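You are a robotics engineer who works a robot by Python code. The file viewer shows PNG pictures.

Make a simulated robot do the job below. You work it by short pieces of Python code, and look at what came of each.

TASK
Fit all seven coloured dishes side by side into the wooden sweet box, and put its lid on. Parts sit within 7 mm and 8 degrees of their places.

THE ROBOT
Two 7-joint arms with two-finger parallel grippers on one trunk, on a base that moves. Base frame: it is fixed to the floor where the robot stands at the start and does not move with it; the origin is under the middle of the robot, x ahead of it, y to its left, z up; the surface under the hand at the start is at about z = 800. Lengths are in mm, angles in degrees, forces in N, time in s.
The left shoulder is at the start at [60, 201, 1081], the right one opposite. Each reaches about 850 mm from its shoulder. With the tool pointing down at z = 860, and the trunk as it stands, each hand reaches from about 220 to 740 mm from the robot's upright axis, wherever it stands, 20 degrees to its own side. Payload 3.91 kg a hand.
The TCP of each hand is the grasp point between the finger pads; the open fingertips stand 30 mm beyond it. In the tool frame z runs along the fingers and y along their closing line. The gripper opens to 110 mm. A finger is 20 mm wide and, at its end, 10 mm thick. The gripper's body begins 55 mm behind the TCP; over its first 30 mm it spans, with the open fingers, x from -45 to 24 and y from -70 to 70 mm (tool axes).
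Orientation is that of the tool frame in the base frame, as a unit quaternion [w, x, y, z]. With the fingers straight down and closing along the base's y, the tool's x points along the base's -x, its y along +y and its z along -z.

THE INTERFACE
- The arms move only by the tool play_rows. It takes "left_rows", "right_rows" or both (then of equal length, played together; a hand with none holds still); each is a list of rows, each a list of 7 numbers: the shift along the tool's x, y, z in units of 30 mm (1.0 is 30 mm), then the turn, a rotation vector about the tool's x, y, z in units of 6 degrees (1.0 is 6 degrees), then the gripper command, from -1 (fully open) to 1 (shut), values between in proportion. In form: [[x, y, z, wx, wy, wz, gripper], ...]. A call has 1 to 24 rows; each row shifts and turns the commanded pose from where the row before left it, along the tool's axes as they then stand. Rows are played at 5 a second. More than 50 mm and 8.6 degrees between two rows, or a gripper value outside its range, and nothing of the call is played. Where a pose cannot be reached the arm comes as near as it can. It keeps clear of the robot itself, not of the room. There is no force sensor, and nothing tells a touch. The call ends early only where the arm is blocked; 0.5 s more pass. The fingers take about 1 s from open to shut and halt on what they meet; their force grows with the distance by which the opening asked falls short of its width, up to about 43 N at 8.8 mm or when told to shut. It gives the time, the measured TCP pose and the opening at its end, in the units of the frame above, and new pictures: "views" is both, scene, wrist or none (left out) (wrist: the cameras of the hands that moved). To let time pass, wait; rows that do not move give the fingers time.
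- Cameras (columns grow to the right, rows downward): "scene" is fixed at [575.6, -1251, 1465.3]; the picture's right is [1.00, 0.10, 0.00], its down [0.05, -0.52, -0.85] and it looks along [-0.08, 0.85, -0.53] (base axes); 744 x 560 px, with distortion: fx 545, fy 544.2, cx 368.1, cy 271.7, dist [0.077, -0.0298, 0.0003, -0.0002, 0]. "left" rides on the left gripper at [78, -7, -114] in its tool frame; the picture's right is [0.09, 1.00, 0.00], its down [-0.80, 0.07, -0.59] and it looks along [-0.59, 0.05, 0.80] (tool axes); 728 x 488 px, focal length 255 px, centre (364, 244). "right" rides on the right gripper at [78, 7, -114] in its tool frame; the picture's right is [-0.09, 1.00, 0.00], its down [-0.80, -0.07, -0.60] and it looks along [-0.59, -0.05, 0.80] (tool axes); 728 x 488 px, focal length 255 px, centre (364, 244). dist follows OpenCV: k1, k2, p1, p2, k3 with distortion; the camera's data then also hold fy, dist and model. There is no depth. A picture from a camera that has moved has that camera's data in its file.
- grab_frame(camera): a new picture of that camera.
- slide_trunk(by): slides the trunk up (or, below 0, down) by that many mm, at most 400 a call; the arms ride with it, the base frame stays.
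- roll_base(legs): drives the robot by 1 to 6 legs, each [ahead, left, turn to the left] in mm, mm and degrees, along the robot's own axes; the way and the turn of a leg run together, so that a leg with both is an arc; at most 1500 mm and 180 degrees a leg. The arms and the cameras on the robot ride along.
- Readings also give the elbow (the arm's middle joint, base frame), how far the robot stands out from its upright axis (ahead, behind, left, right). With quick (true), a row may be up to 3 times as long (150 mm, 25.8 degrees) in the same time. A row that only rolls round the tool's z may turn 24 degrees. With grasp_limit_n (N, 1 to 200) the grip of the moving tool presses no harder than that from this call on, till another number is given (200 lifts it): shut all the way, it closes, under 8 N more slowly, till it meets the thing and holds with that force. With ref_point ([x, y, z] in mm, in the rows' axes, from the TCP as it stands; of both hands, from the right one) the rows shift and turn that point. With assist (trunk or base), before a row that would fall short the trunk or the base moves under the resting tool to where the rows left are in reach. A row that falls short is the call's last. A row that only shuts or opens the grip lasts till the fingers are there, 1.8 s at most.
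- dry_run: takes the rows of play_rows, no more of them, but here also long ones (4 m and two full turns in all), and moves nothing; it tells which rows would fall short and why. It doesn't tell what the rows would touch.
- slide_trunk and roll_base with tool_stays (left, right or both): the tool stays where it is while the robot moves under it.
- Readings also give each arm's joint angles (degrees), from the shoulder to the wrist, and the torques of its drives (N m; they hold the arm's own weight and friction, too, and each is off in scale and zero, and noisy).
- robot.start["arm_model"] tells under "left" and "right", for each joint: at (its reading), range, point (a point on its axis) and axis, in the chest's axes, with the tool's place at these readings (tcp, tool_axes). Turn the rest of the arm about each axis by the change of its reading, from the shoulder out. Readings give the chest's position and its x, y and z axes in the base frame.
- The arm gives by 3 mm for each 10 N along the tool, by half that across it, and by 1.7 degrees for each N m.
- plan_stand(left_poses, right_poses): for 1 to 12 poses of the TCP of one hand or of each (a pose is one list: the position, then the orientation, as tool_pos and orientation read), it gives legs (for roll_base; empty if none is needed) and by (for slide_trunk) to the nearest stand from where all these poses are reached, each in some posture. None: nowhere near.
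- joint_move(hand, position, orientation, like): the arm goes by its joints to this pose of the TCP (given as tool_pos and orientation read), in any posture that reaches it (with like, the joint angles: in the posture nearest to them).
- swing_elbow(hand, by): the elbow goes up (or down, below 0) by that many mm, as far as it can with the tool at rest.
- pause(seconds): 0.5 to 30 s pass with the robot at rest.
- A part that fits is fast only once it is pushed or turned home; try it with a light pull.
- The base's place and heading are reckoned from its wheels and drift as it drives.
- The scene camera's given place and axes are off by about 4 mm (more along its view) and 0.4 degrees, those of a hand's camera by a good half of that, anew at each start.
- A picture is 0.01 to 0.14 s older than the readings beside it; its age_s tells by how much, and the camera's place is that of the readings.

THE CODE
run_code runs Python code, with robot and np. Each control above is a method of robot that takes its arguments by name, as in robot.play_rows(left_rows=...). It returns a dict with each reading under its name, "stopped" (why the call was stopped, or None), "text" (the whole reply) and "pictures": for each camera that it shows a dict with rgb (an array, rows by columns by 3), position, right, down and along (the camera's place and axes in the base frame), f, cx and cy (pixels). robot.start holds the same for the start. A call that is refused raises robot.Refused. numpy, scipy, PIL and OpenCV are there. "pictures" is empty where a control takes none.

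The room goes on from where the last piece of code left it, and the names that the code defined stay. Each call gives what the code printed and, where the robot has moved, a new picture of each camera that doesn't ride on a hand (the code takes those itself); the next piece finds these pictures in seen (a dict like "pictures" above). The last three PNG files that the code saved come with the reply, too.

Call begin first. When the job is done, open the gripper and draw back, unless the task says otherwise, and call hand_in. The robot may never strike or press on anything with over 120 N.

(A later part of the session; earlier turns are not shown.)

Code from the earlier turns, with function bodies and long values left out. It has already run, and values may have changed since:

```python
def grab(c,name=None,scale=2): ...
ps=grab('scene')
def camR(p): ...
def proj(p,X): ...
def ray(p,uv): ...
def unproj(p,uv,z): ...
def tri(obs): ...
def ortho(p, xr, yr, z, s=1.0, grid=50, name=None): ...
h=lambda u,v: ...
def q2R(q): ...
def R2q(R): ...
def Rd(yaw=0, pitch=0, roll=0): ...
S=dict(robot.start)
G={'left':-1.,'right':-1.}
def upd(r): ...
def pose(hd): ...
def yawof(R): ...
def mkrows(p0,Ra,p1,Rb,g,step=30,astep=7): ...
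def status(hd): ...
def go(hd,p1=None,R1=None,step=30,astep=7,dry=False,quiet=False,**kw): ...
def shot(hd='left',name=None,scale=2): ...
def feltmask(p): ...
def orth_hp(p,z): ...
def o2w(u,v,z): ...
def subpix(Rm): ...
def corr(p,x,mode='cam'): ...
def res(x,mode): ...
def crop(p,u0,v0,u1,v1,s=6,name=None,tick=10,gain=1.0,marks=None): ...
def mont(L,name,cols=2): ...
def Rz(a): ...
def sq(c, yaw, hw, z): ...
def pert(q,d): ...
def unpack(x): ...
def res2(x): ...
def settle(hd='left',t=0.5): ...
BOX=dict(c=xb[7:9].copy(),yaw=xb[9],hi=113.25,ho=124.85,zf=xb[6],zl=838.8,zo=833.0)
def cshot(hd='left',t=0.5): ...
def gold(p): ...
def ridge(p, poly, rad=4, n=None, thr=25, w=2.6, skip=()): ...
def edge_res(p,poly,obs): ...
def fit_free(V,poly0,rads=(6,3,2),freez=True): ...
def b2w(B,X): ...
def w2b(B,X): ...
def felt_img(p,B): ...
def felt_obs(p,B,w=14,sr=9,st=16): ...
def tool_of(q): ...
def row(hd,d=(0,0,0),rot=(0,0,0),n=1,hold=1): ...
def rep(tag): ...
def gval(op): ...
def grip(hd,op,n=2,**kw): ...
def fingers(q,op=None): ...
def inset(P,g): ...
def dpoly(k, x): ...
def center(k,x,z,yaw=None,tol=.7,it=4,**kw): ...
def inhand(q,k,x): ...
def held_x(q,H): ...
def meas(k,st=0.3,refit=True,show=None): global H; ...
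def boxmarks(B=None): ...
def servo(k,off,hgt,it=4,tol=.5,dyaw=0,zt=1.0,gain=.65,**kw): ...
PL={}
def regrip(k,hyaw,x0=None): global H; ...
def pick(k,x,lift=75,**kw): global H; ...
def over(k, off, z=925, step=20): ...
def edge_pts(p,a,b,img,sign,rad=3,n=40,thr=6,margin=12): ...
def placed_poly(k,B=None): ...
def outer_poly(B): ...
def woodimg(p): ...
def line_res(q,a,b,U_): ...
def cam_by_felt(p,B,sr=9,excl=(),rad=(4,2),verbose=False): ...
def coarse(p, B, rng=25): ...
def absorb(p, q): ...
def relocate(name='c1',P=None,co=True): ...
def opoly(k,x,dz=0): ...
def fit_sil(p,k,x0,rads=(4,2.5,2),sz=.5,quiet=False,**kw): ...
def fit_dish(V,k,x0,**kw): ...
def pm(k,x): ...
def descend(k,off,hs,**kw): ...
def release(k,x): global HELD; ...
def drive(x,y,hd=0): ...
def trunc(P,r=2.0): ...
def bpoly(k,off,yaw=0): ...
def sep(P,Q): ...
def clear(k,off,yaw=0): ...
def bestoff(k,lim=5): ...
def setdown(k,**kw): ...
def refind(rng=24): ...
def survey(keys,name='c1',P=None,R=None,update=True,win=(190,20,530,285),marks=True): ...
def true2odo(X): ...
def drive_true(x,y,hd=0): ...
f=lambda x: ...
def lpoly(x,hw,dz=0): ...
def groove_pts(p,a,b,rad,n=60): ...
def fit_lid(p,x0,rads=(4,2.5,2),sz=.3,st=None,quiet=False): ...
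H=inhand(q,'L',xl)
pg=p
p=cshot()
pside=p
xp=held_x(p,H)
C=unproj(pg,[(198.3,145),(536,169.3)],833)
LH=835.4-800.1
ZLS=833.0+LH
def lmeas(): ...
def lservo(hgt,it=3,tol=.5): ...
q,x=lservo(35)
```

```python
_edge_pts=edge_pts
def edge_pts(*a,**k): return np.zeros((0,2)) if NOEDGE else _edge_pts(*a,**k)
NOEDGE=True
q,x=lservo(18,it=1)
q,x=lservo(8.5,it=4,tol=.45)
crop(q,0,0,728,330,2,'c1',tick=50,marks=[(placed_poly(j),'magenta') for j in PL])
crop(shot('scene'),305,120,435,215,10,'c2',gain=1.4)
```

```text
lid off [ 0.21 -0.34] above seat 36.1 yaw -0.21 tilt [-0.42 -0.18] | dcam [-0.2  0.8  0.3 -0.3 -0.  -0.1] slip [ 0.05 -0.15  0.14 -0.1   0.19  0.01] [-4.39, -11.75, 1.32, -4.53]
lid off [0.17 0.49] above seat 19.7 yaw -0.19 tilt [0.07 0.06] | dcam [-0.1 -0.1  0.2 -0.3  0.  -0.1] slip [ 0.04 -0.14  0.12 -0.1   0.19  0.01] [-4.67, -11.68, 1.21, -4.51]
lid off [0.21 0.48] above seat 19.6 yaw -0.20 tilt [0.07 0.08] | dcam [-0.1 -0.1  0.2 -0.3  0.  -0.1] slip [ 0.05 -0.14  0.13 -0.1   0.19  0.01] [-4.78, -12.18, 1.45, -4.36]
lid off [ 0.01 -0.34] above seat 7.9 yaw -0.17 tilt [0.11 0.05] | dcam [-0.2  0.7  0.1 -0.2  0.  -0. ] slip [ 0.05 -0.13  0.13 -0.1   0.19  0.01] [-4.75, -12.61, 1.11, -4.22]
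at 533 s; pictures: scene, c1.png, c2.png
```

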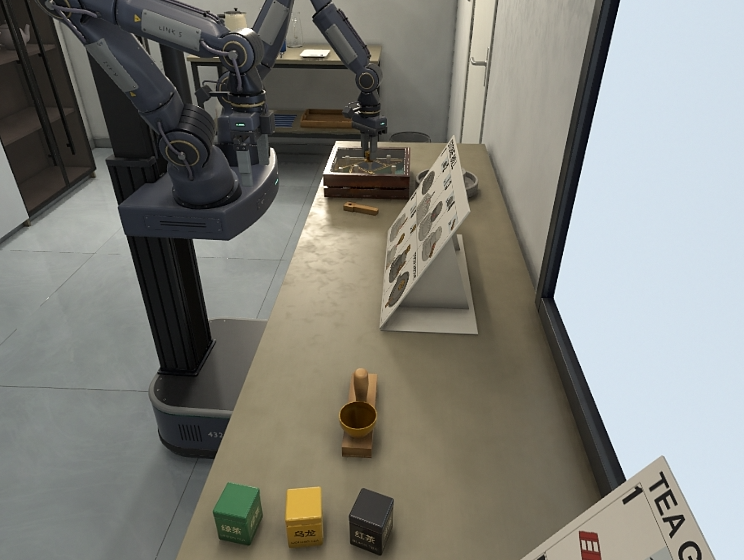

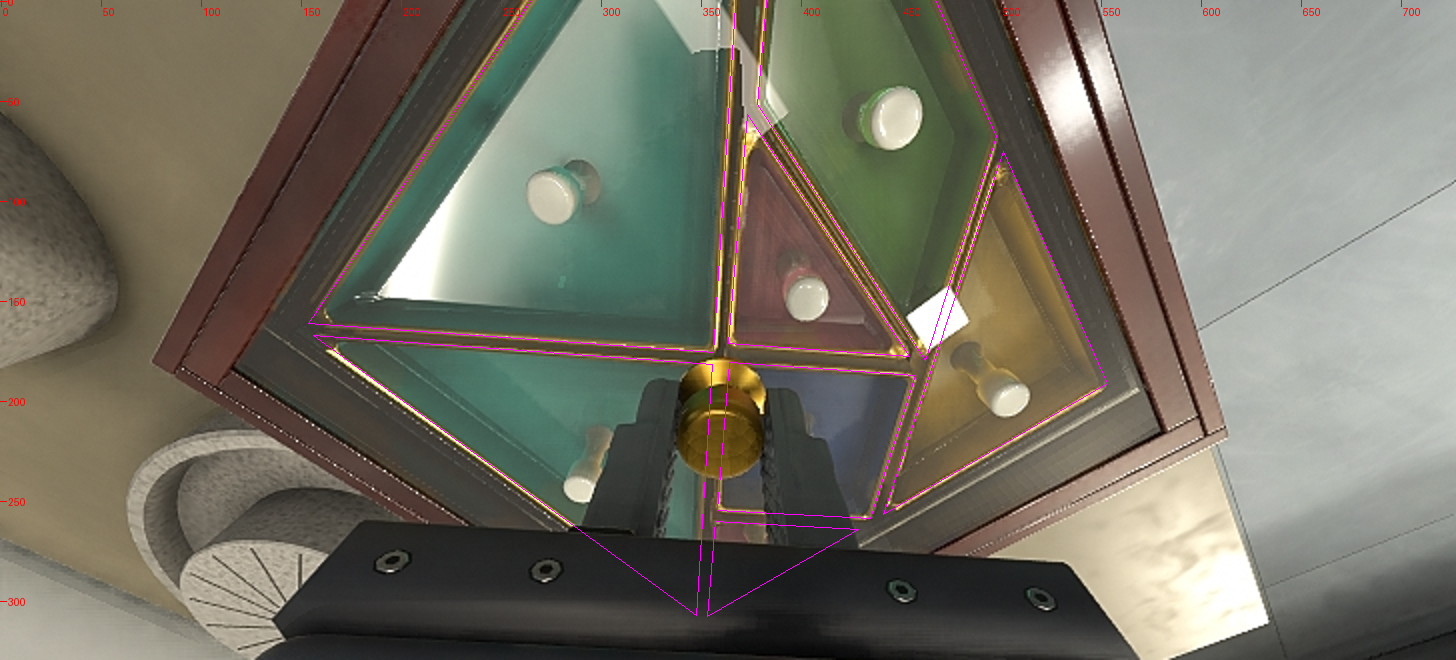

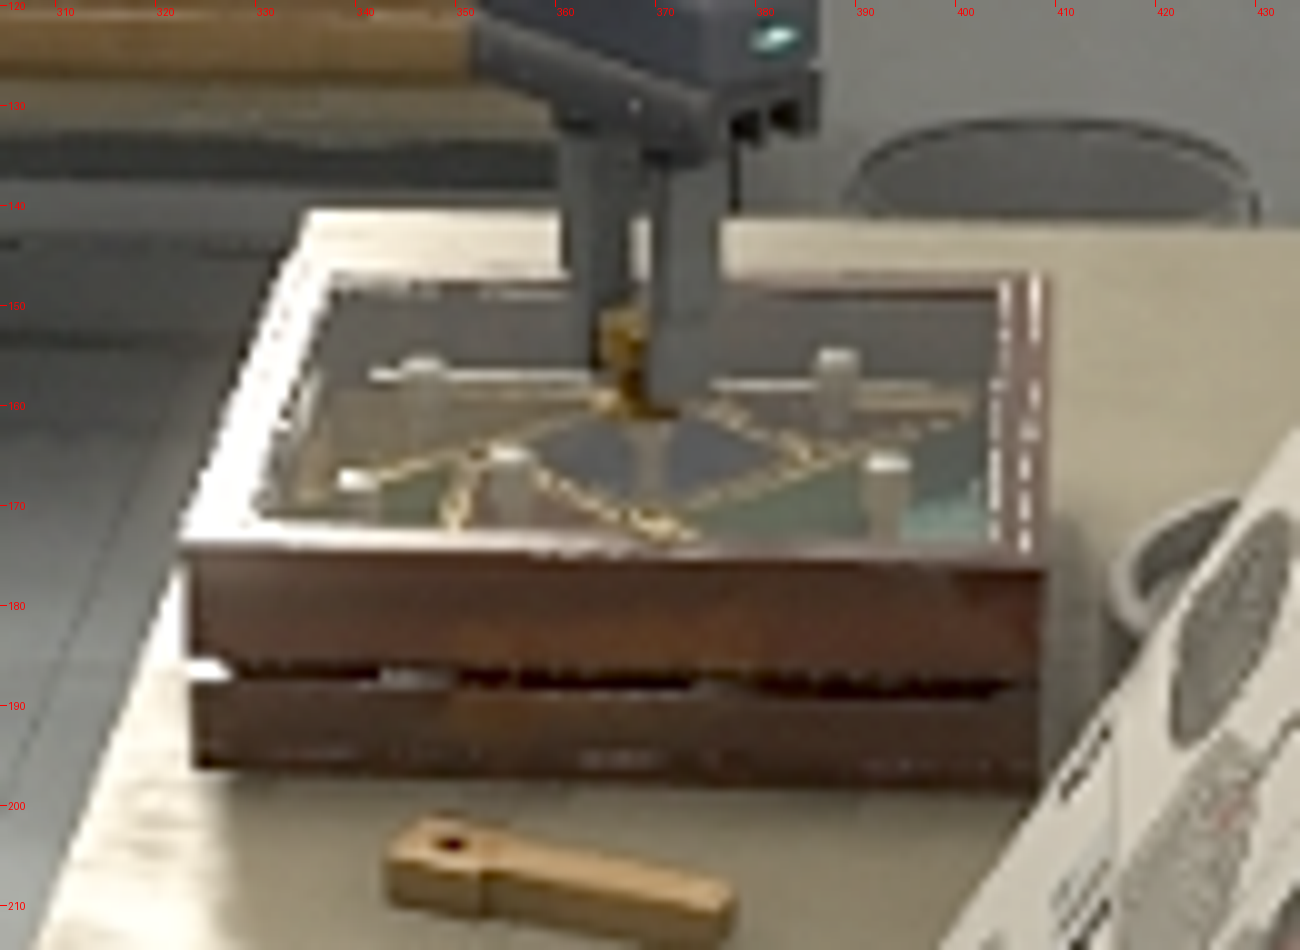

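```python
for i in range(6):
    row('left',(0,0,-2.0)); q,x,c=lmeas()
    if x[2]-ZLS<0.2: break
crop(shot('scene'),305,120,435,215,10,'c2',gain=1.4)
```

```text
lid off [-0.09 -0.52] above seat 6.1 yaw -0.18 tilt [0.13 0.01] | dcam [ 0.4  0.7 -0.2 -0.2  0.1 -0.1] slip [ 0.03 -0.12  0.13 -0.1   0.19 -0.  ] [-4.95, -12.49, 1.15, -4.05]
lid off [0.77 0.14] above seat 4.2 yaw -0.16 tilt [0.2 0. ] | dcam [-0.6  0.6  1.4 -0.1  0.  -0. ] slip [ 0.05 -0.13  0.15 -0.1   0.2   0.01] [-4.97, -12.39, 1.33, -4.3]
lid off [ 0.65 -0.07] above seat 2.4 yaw -0.16 tilt [0.12 0.04] | dcam [-0.1  0.3  1.3 -0.2  0.  -0. ] slip [ 0.04 -0.14  0.13 -0.11  0.2   0.  ] [-4.7, -12.45, 1.08, -3.92]
lid off [0.61 0.65] above seat 0.7 yaw -0.16 tilt [ 0.1 -0. ] | dcam [-0.4 -0.4  0.3 -0.1  0.  -0. ] slip [ 0.02 -0.19  0.12 -0.09  0.17  0.05] [-4.45, -11.86, 0.88, -3.72]
lid off [0.62 0.65] above seat 0.7 yaw -0.15 tilt [0.09 0.  ] | dcam [-0.4 -0.4  0.3 -0.1  0.  -0. ] slip [ 0.02 -0.19  0.13 -0.08  0.16  0.06] [-4.46, -9.93, 1.03, -2.65]
lid off [0.6  0.65] above seat 0.7 yaw -0.16 tilt [ 0.12 -0.05] | dcam [-0.4 -0.4  0.3 -0.1  0.  -0. ] slip [-0.02 -0.19  0.14 -0.08  0.15  0.05] [-3.86, -8.27, 1.05, -2.0]
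at 540 s; pictures: scene, c2.png
```

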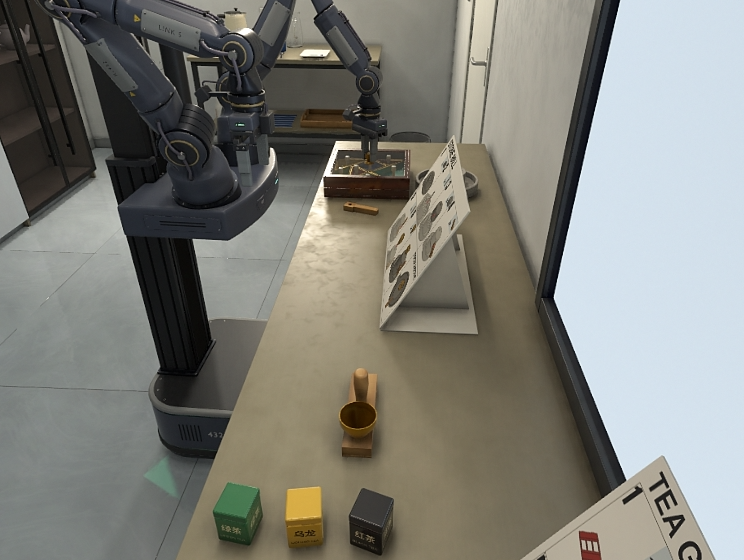

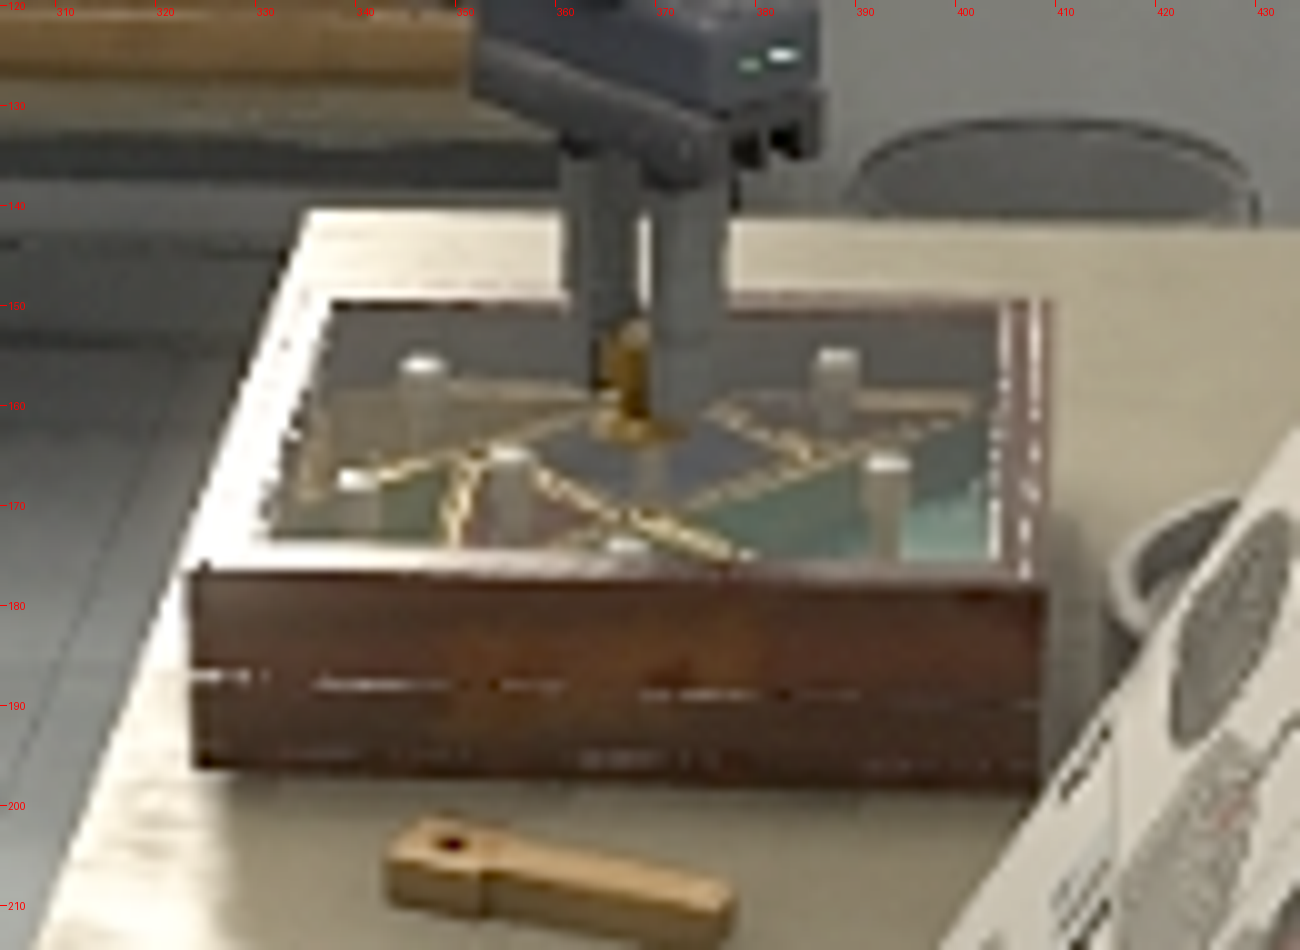

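```python
row('left',(0,0,2.5)); q,x,c=lmeas()
grip('left',60,4); HELD=None
row('left',(0,0,15),n=3,hold=0); row('left',(0,0,60),n=4)
G['left']=-1
go('left',b2w(BOX,[-10,0,1010])[0],Rd(BOX['yaw'],6),quiet=True)
p=cshot(); q,d,n=cam_by_felt(p,BOX,rad=(3,2),verbose=True)
x=fit_lid(q,np.r_[BOX['c'],ZLS,BOX['yaw'],0,0],sz=2,st=2); print('lid off',w2b(BOX,x[:3])[0].round(1),x[3]-BOX['yaw'],ZLS)
crop(p,170,0,560,290,3,'c1',tick=50)
go('left',b2w(BOX,[-130,30,950])[0],Rd(BOX['yaw'],-20),dry=True)
go('left',b2w(BOX,[-110,30,955])[0],Rd(BOX['yaw'],-22),quiet=True); f1=cshot()
go('left',b2w(BOX,[-40,150,990])[0],Rd(BOX['yaw']-50,-10),quiet=True)
go('left',b2w(BOX,[0,160,955])[0],Rd(BOX['yaw']-90,-22),quiet=True); f2=cshot()
mont([crop(f1,80,40,640,270,3,tick=50,gain=1.4),crop(f2,80,40,640,270,3,tick=50,gain=1.4)],'m',1)
```

```text
lid off [0.61 0.65] above seat 0.7 yaw -0.15 tilt [ 0.1  -0.03] | dcam [-0.4 -0.5  0.3 -0.1  0.  -0. ] slip [ 0.01 -0.19  0.13 -0.08  0.12  0.07] [-3.48, -10.08, 0.38, -3.16]
opening 59.9
felt 0 edges [] rims [19, 15, 15, 18, 13, 36, 27]
lid [389.7  385.77 869.08   3.52   0.66  -0.23] [(0, 44), (1, 60), (2, 39)] mad 0.01
lid off [  0.8   0.4 869.1] -0.3484745223976615 868.3
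every row is in reach
at 554 s; pictures: scene, c1.png, m.png
```

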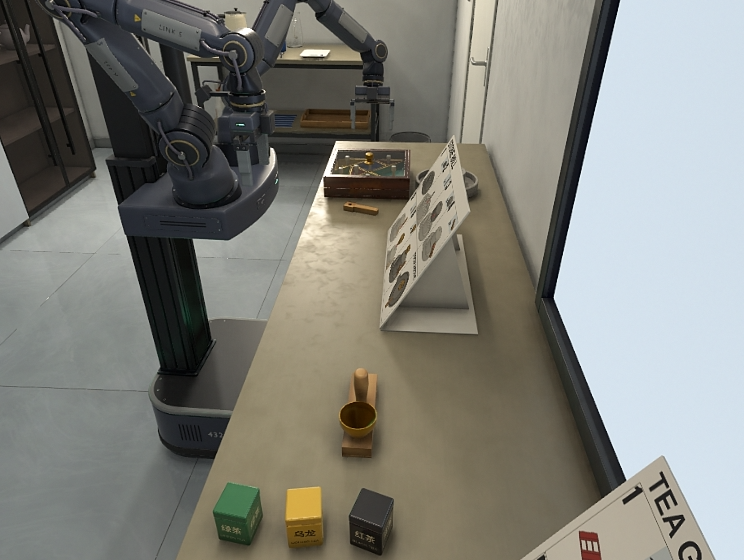

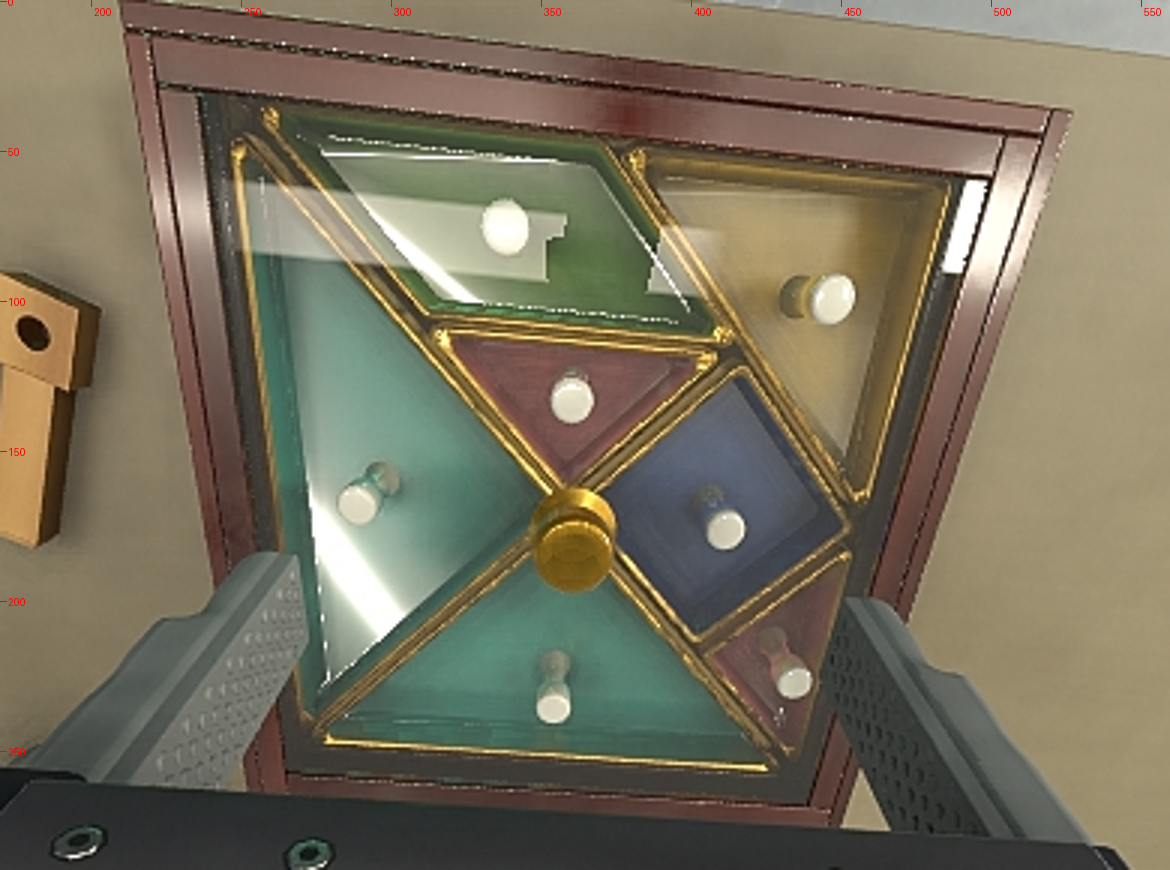

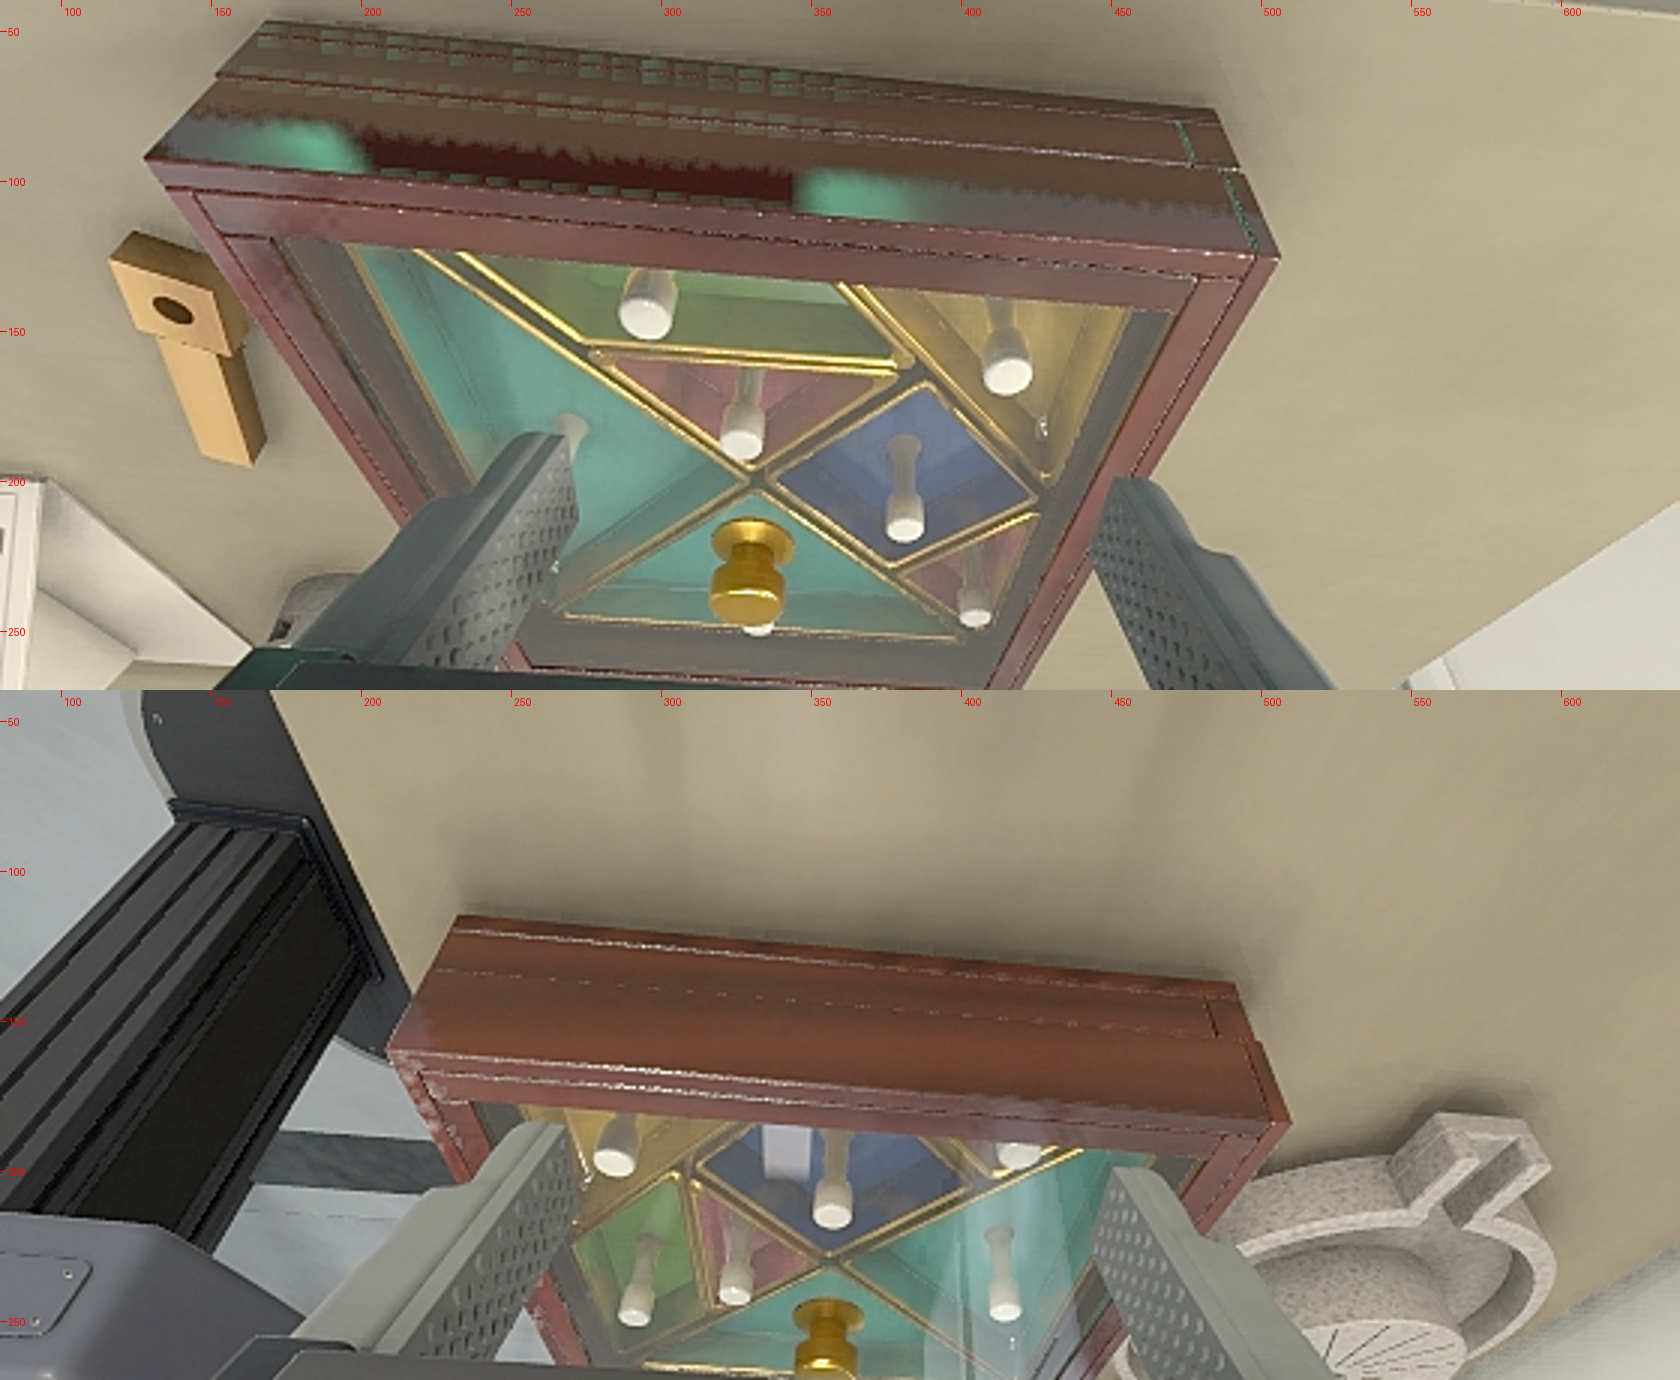

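```python
go('left',b2w(BOX,[-20,150,1060])[0],Rd(BOX['yaw']-45,-5),quiet=True)
bx,by,_=S['robot x, y, heading']
go('left',[bx+310,by+290,1110],Rd(0)); settle(t=1)
pe=shot('scene')
mont([crop(ps,190,120,700,560,2,tick=0),crop(pe,190,120,700,560,2,tick=0)],'m'); print(S['left_opening'],S['right_opening'])
```

```text
left t 557.6 [ 282.4  411.1 1108.8] yaw 0.0 z-axis [-0.006 -0.004 -1.   ] open 110.1 J [-11.7, -7.5, -9.6, 113.5, -21.6, 75.9, 5.9] elbow [-15.3, 441.9, 1392.3]
110.1 110.2
at 559 s; pictures: scene
```

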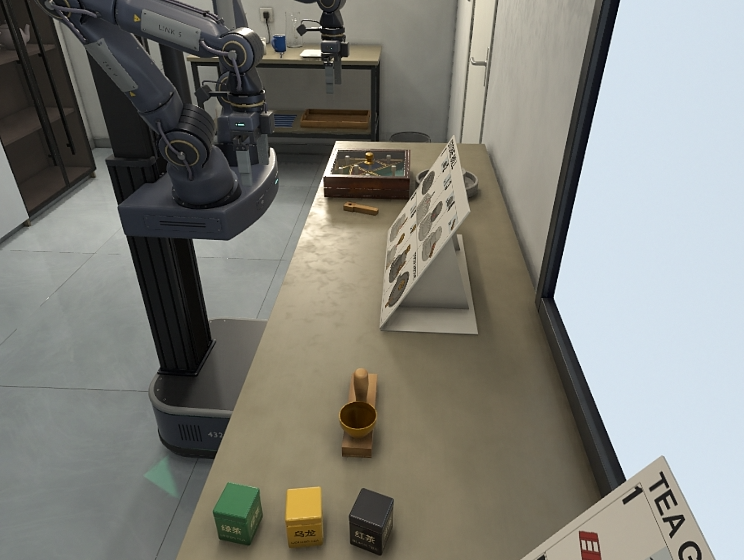

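Request:
hand_in()

```text
Handed in.
```

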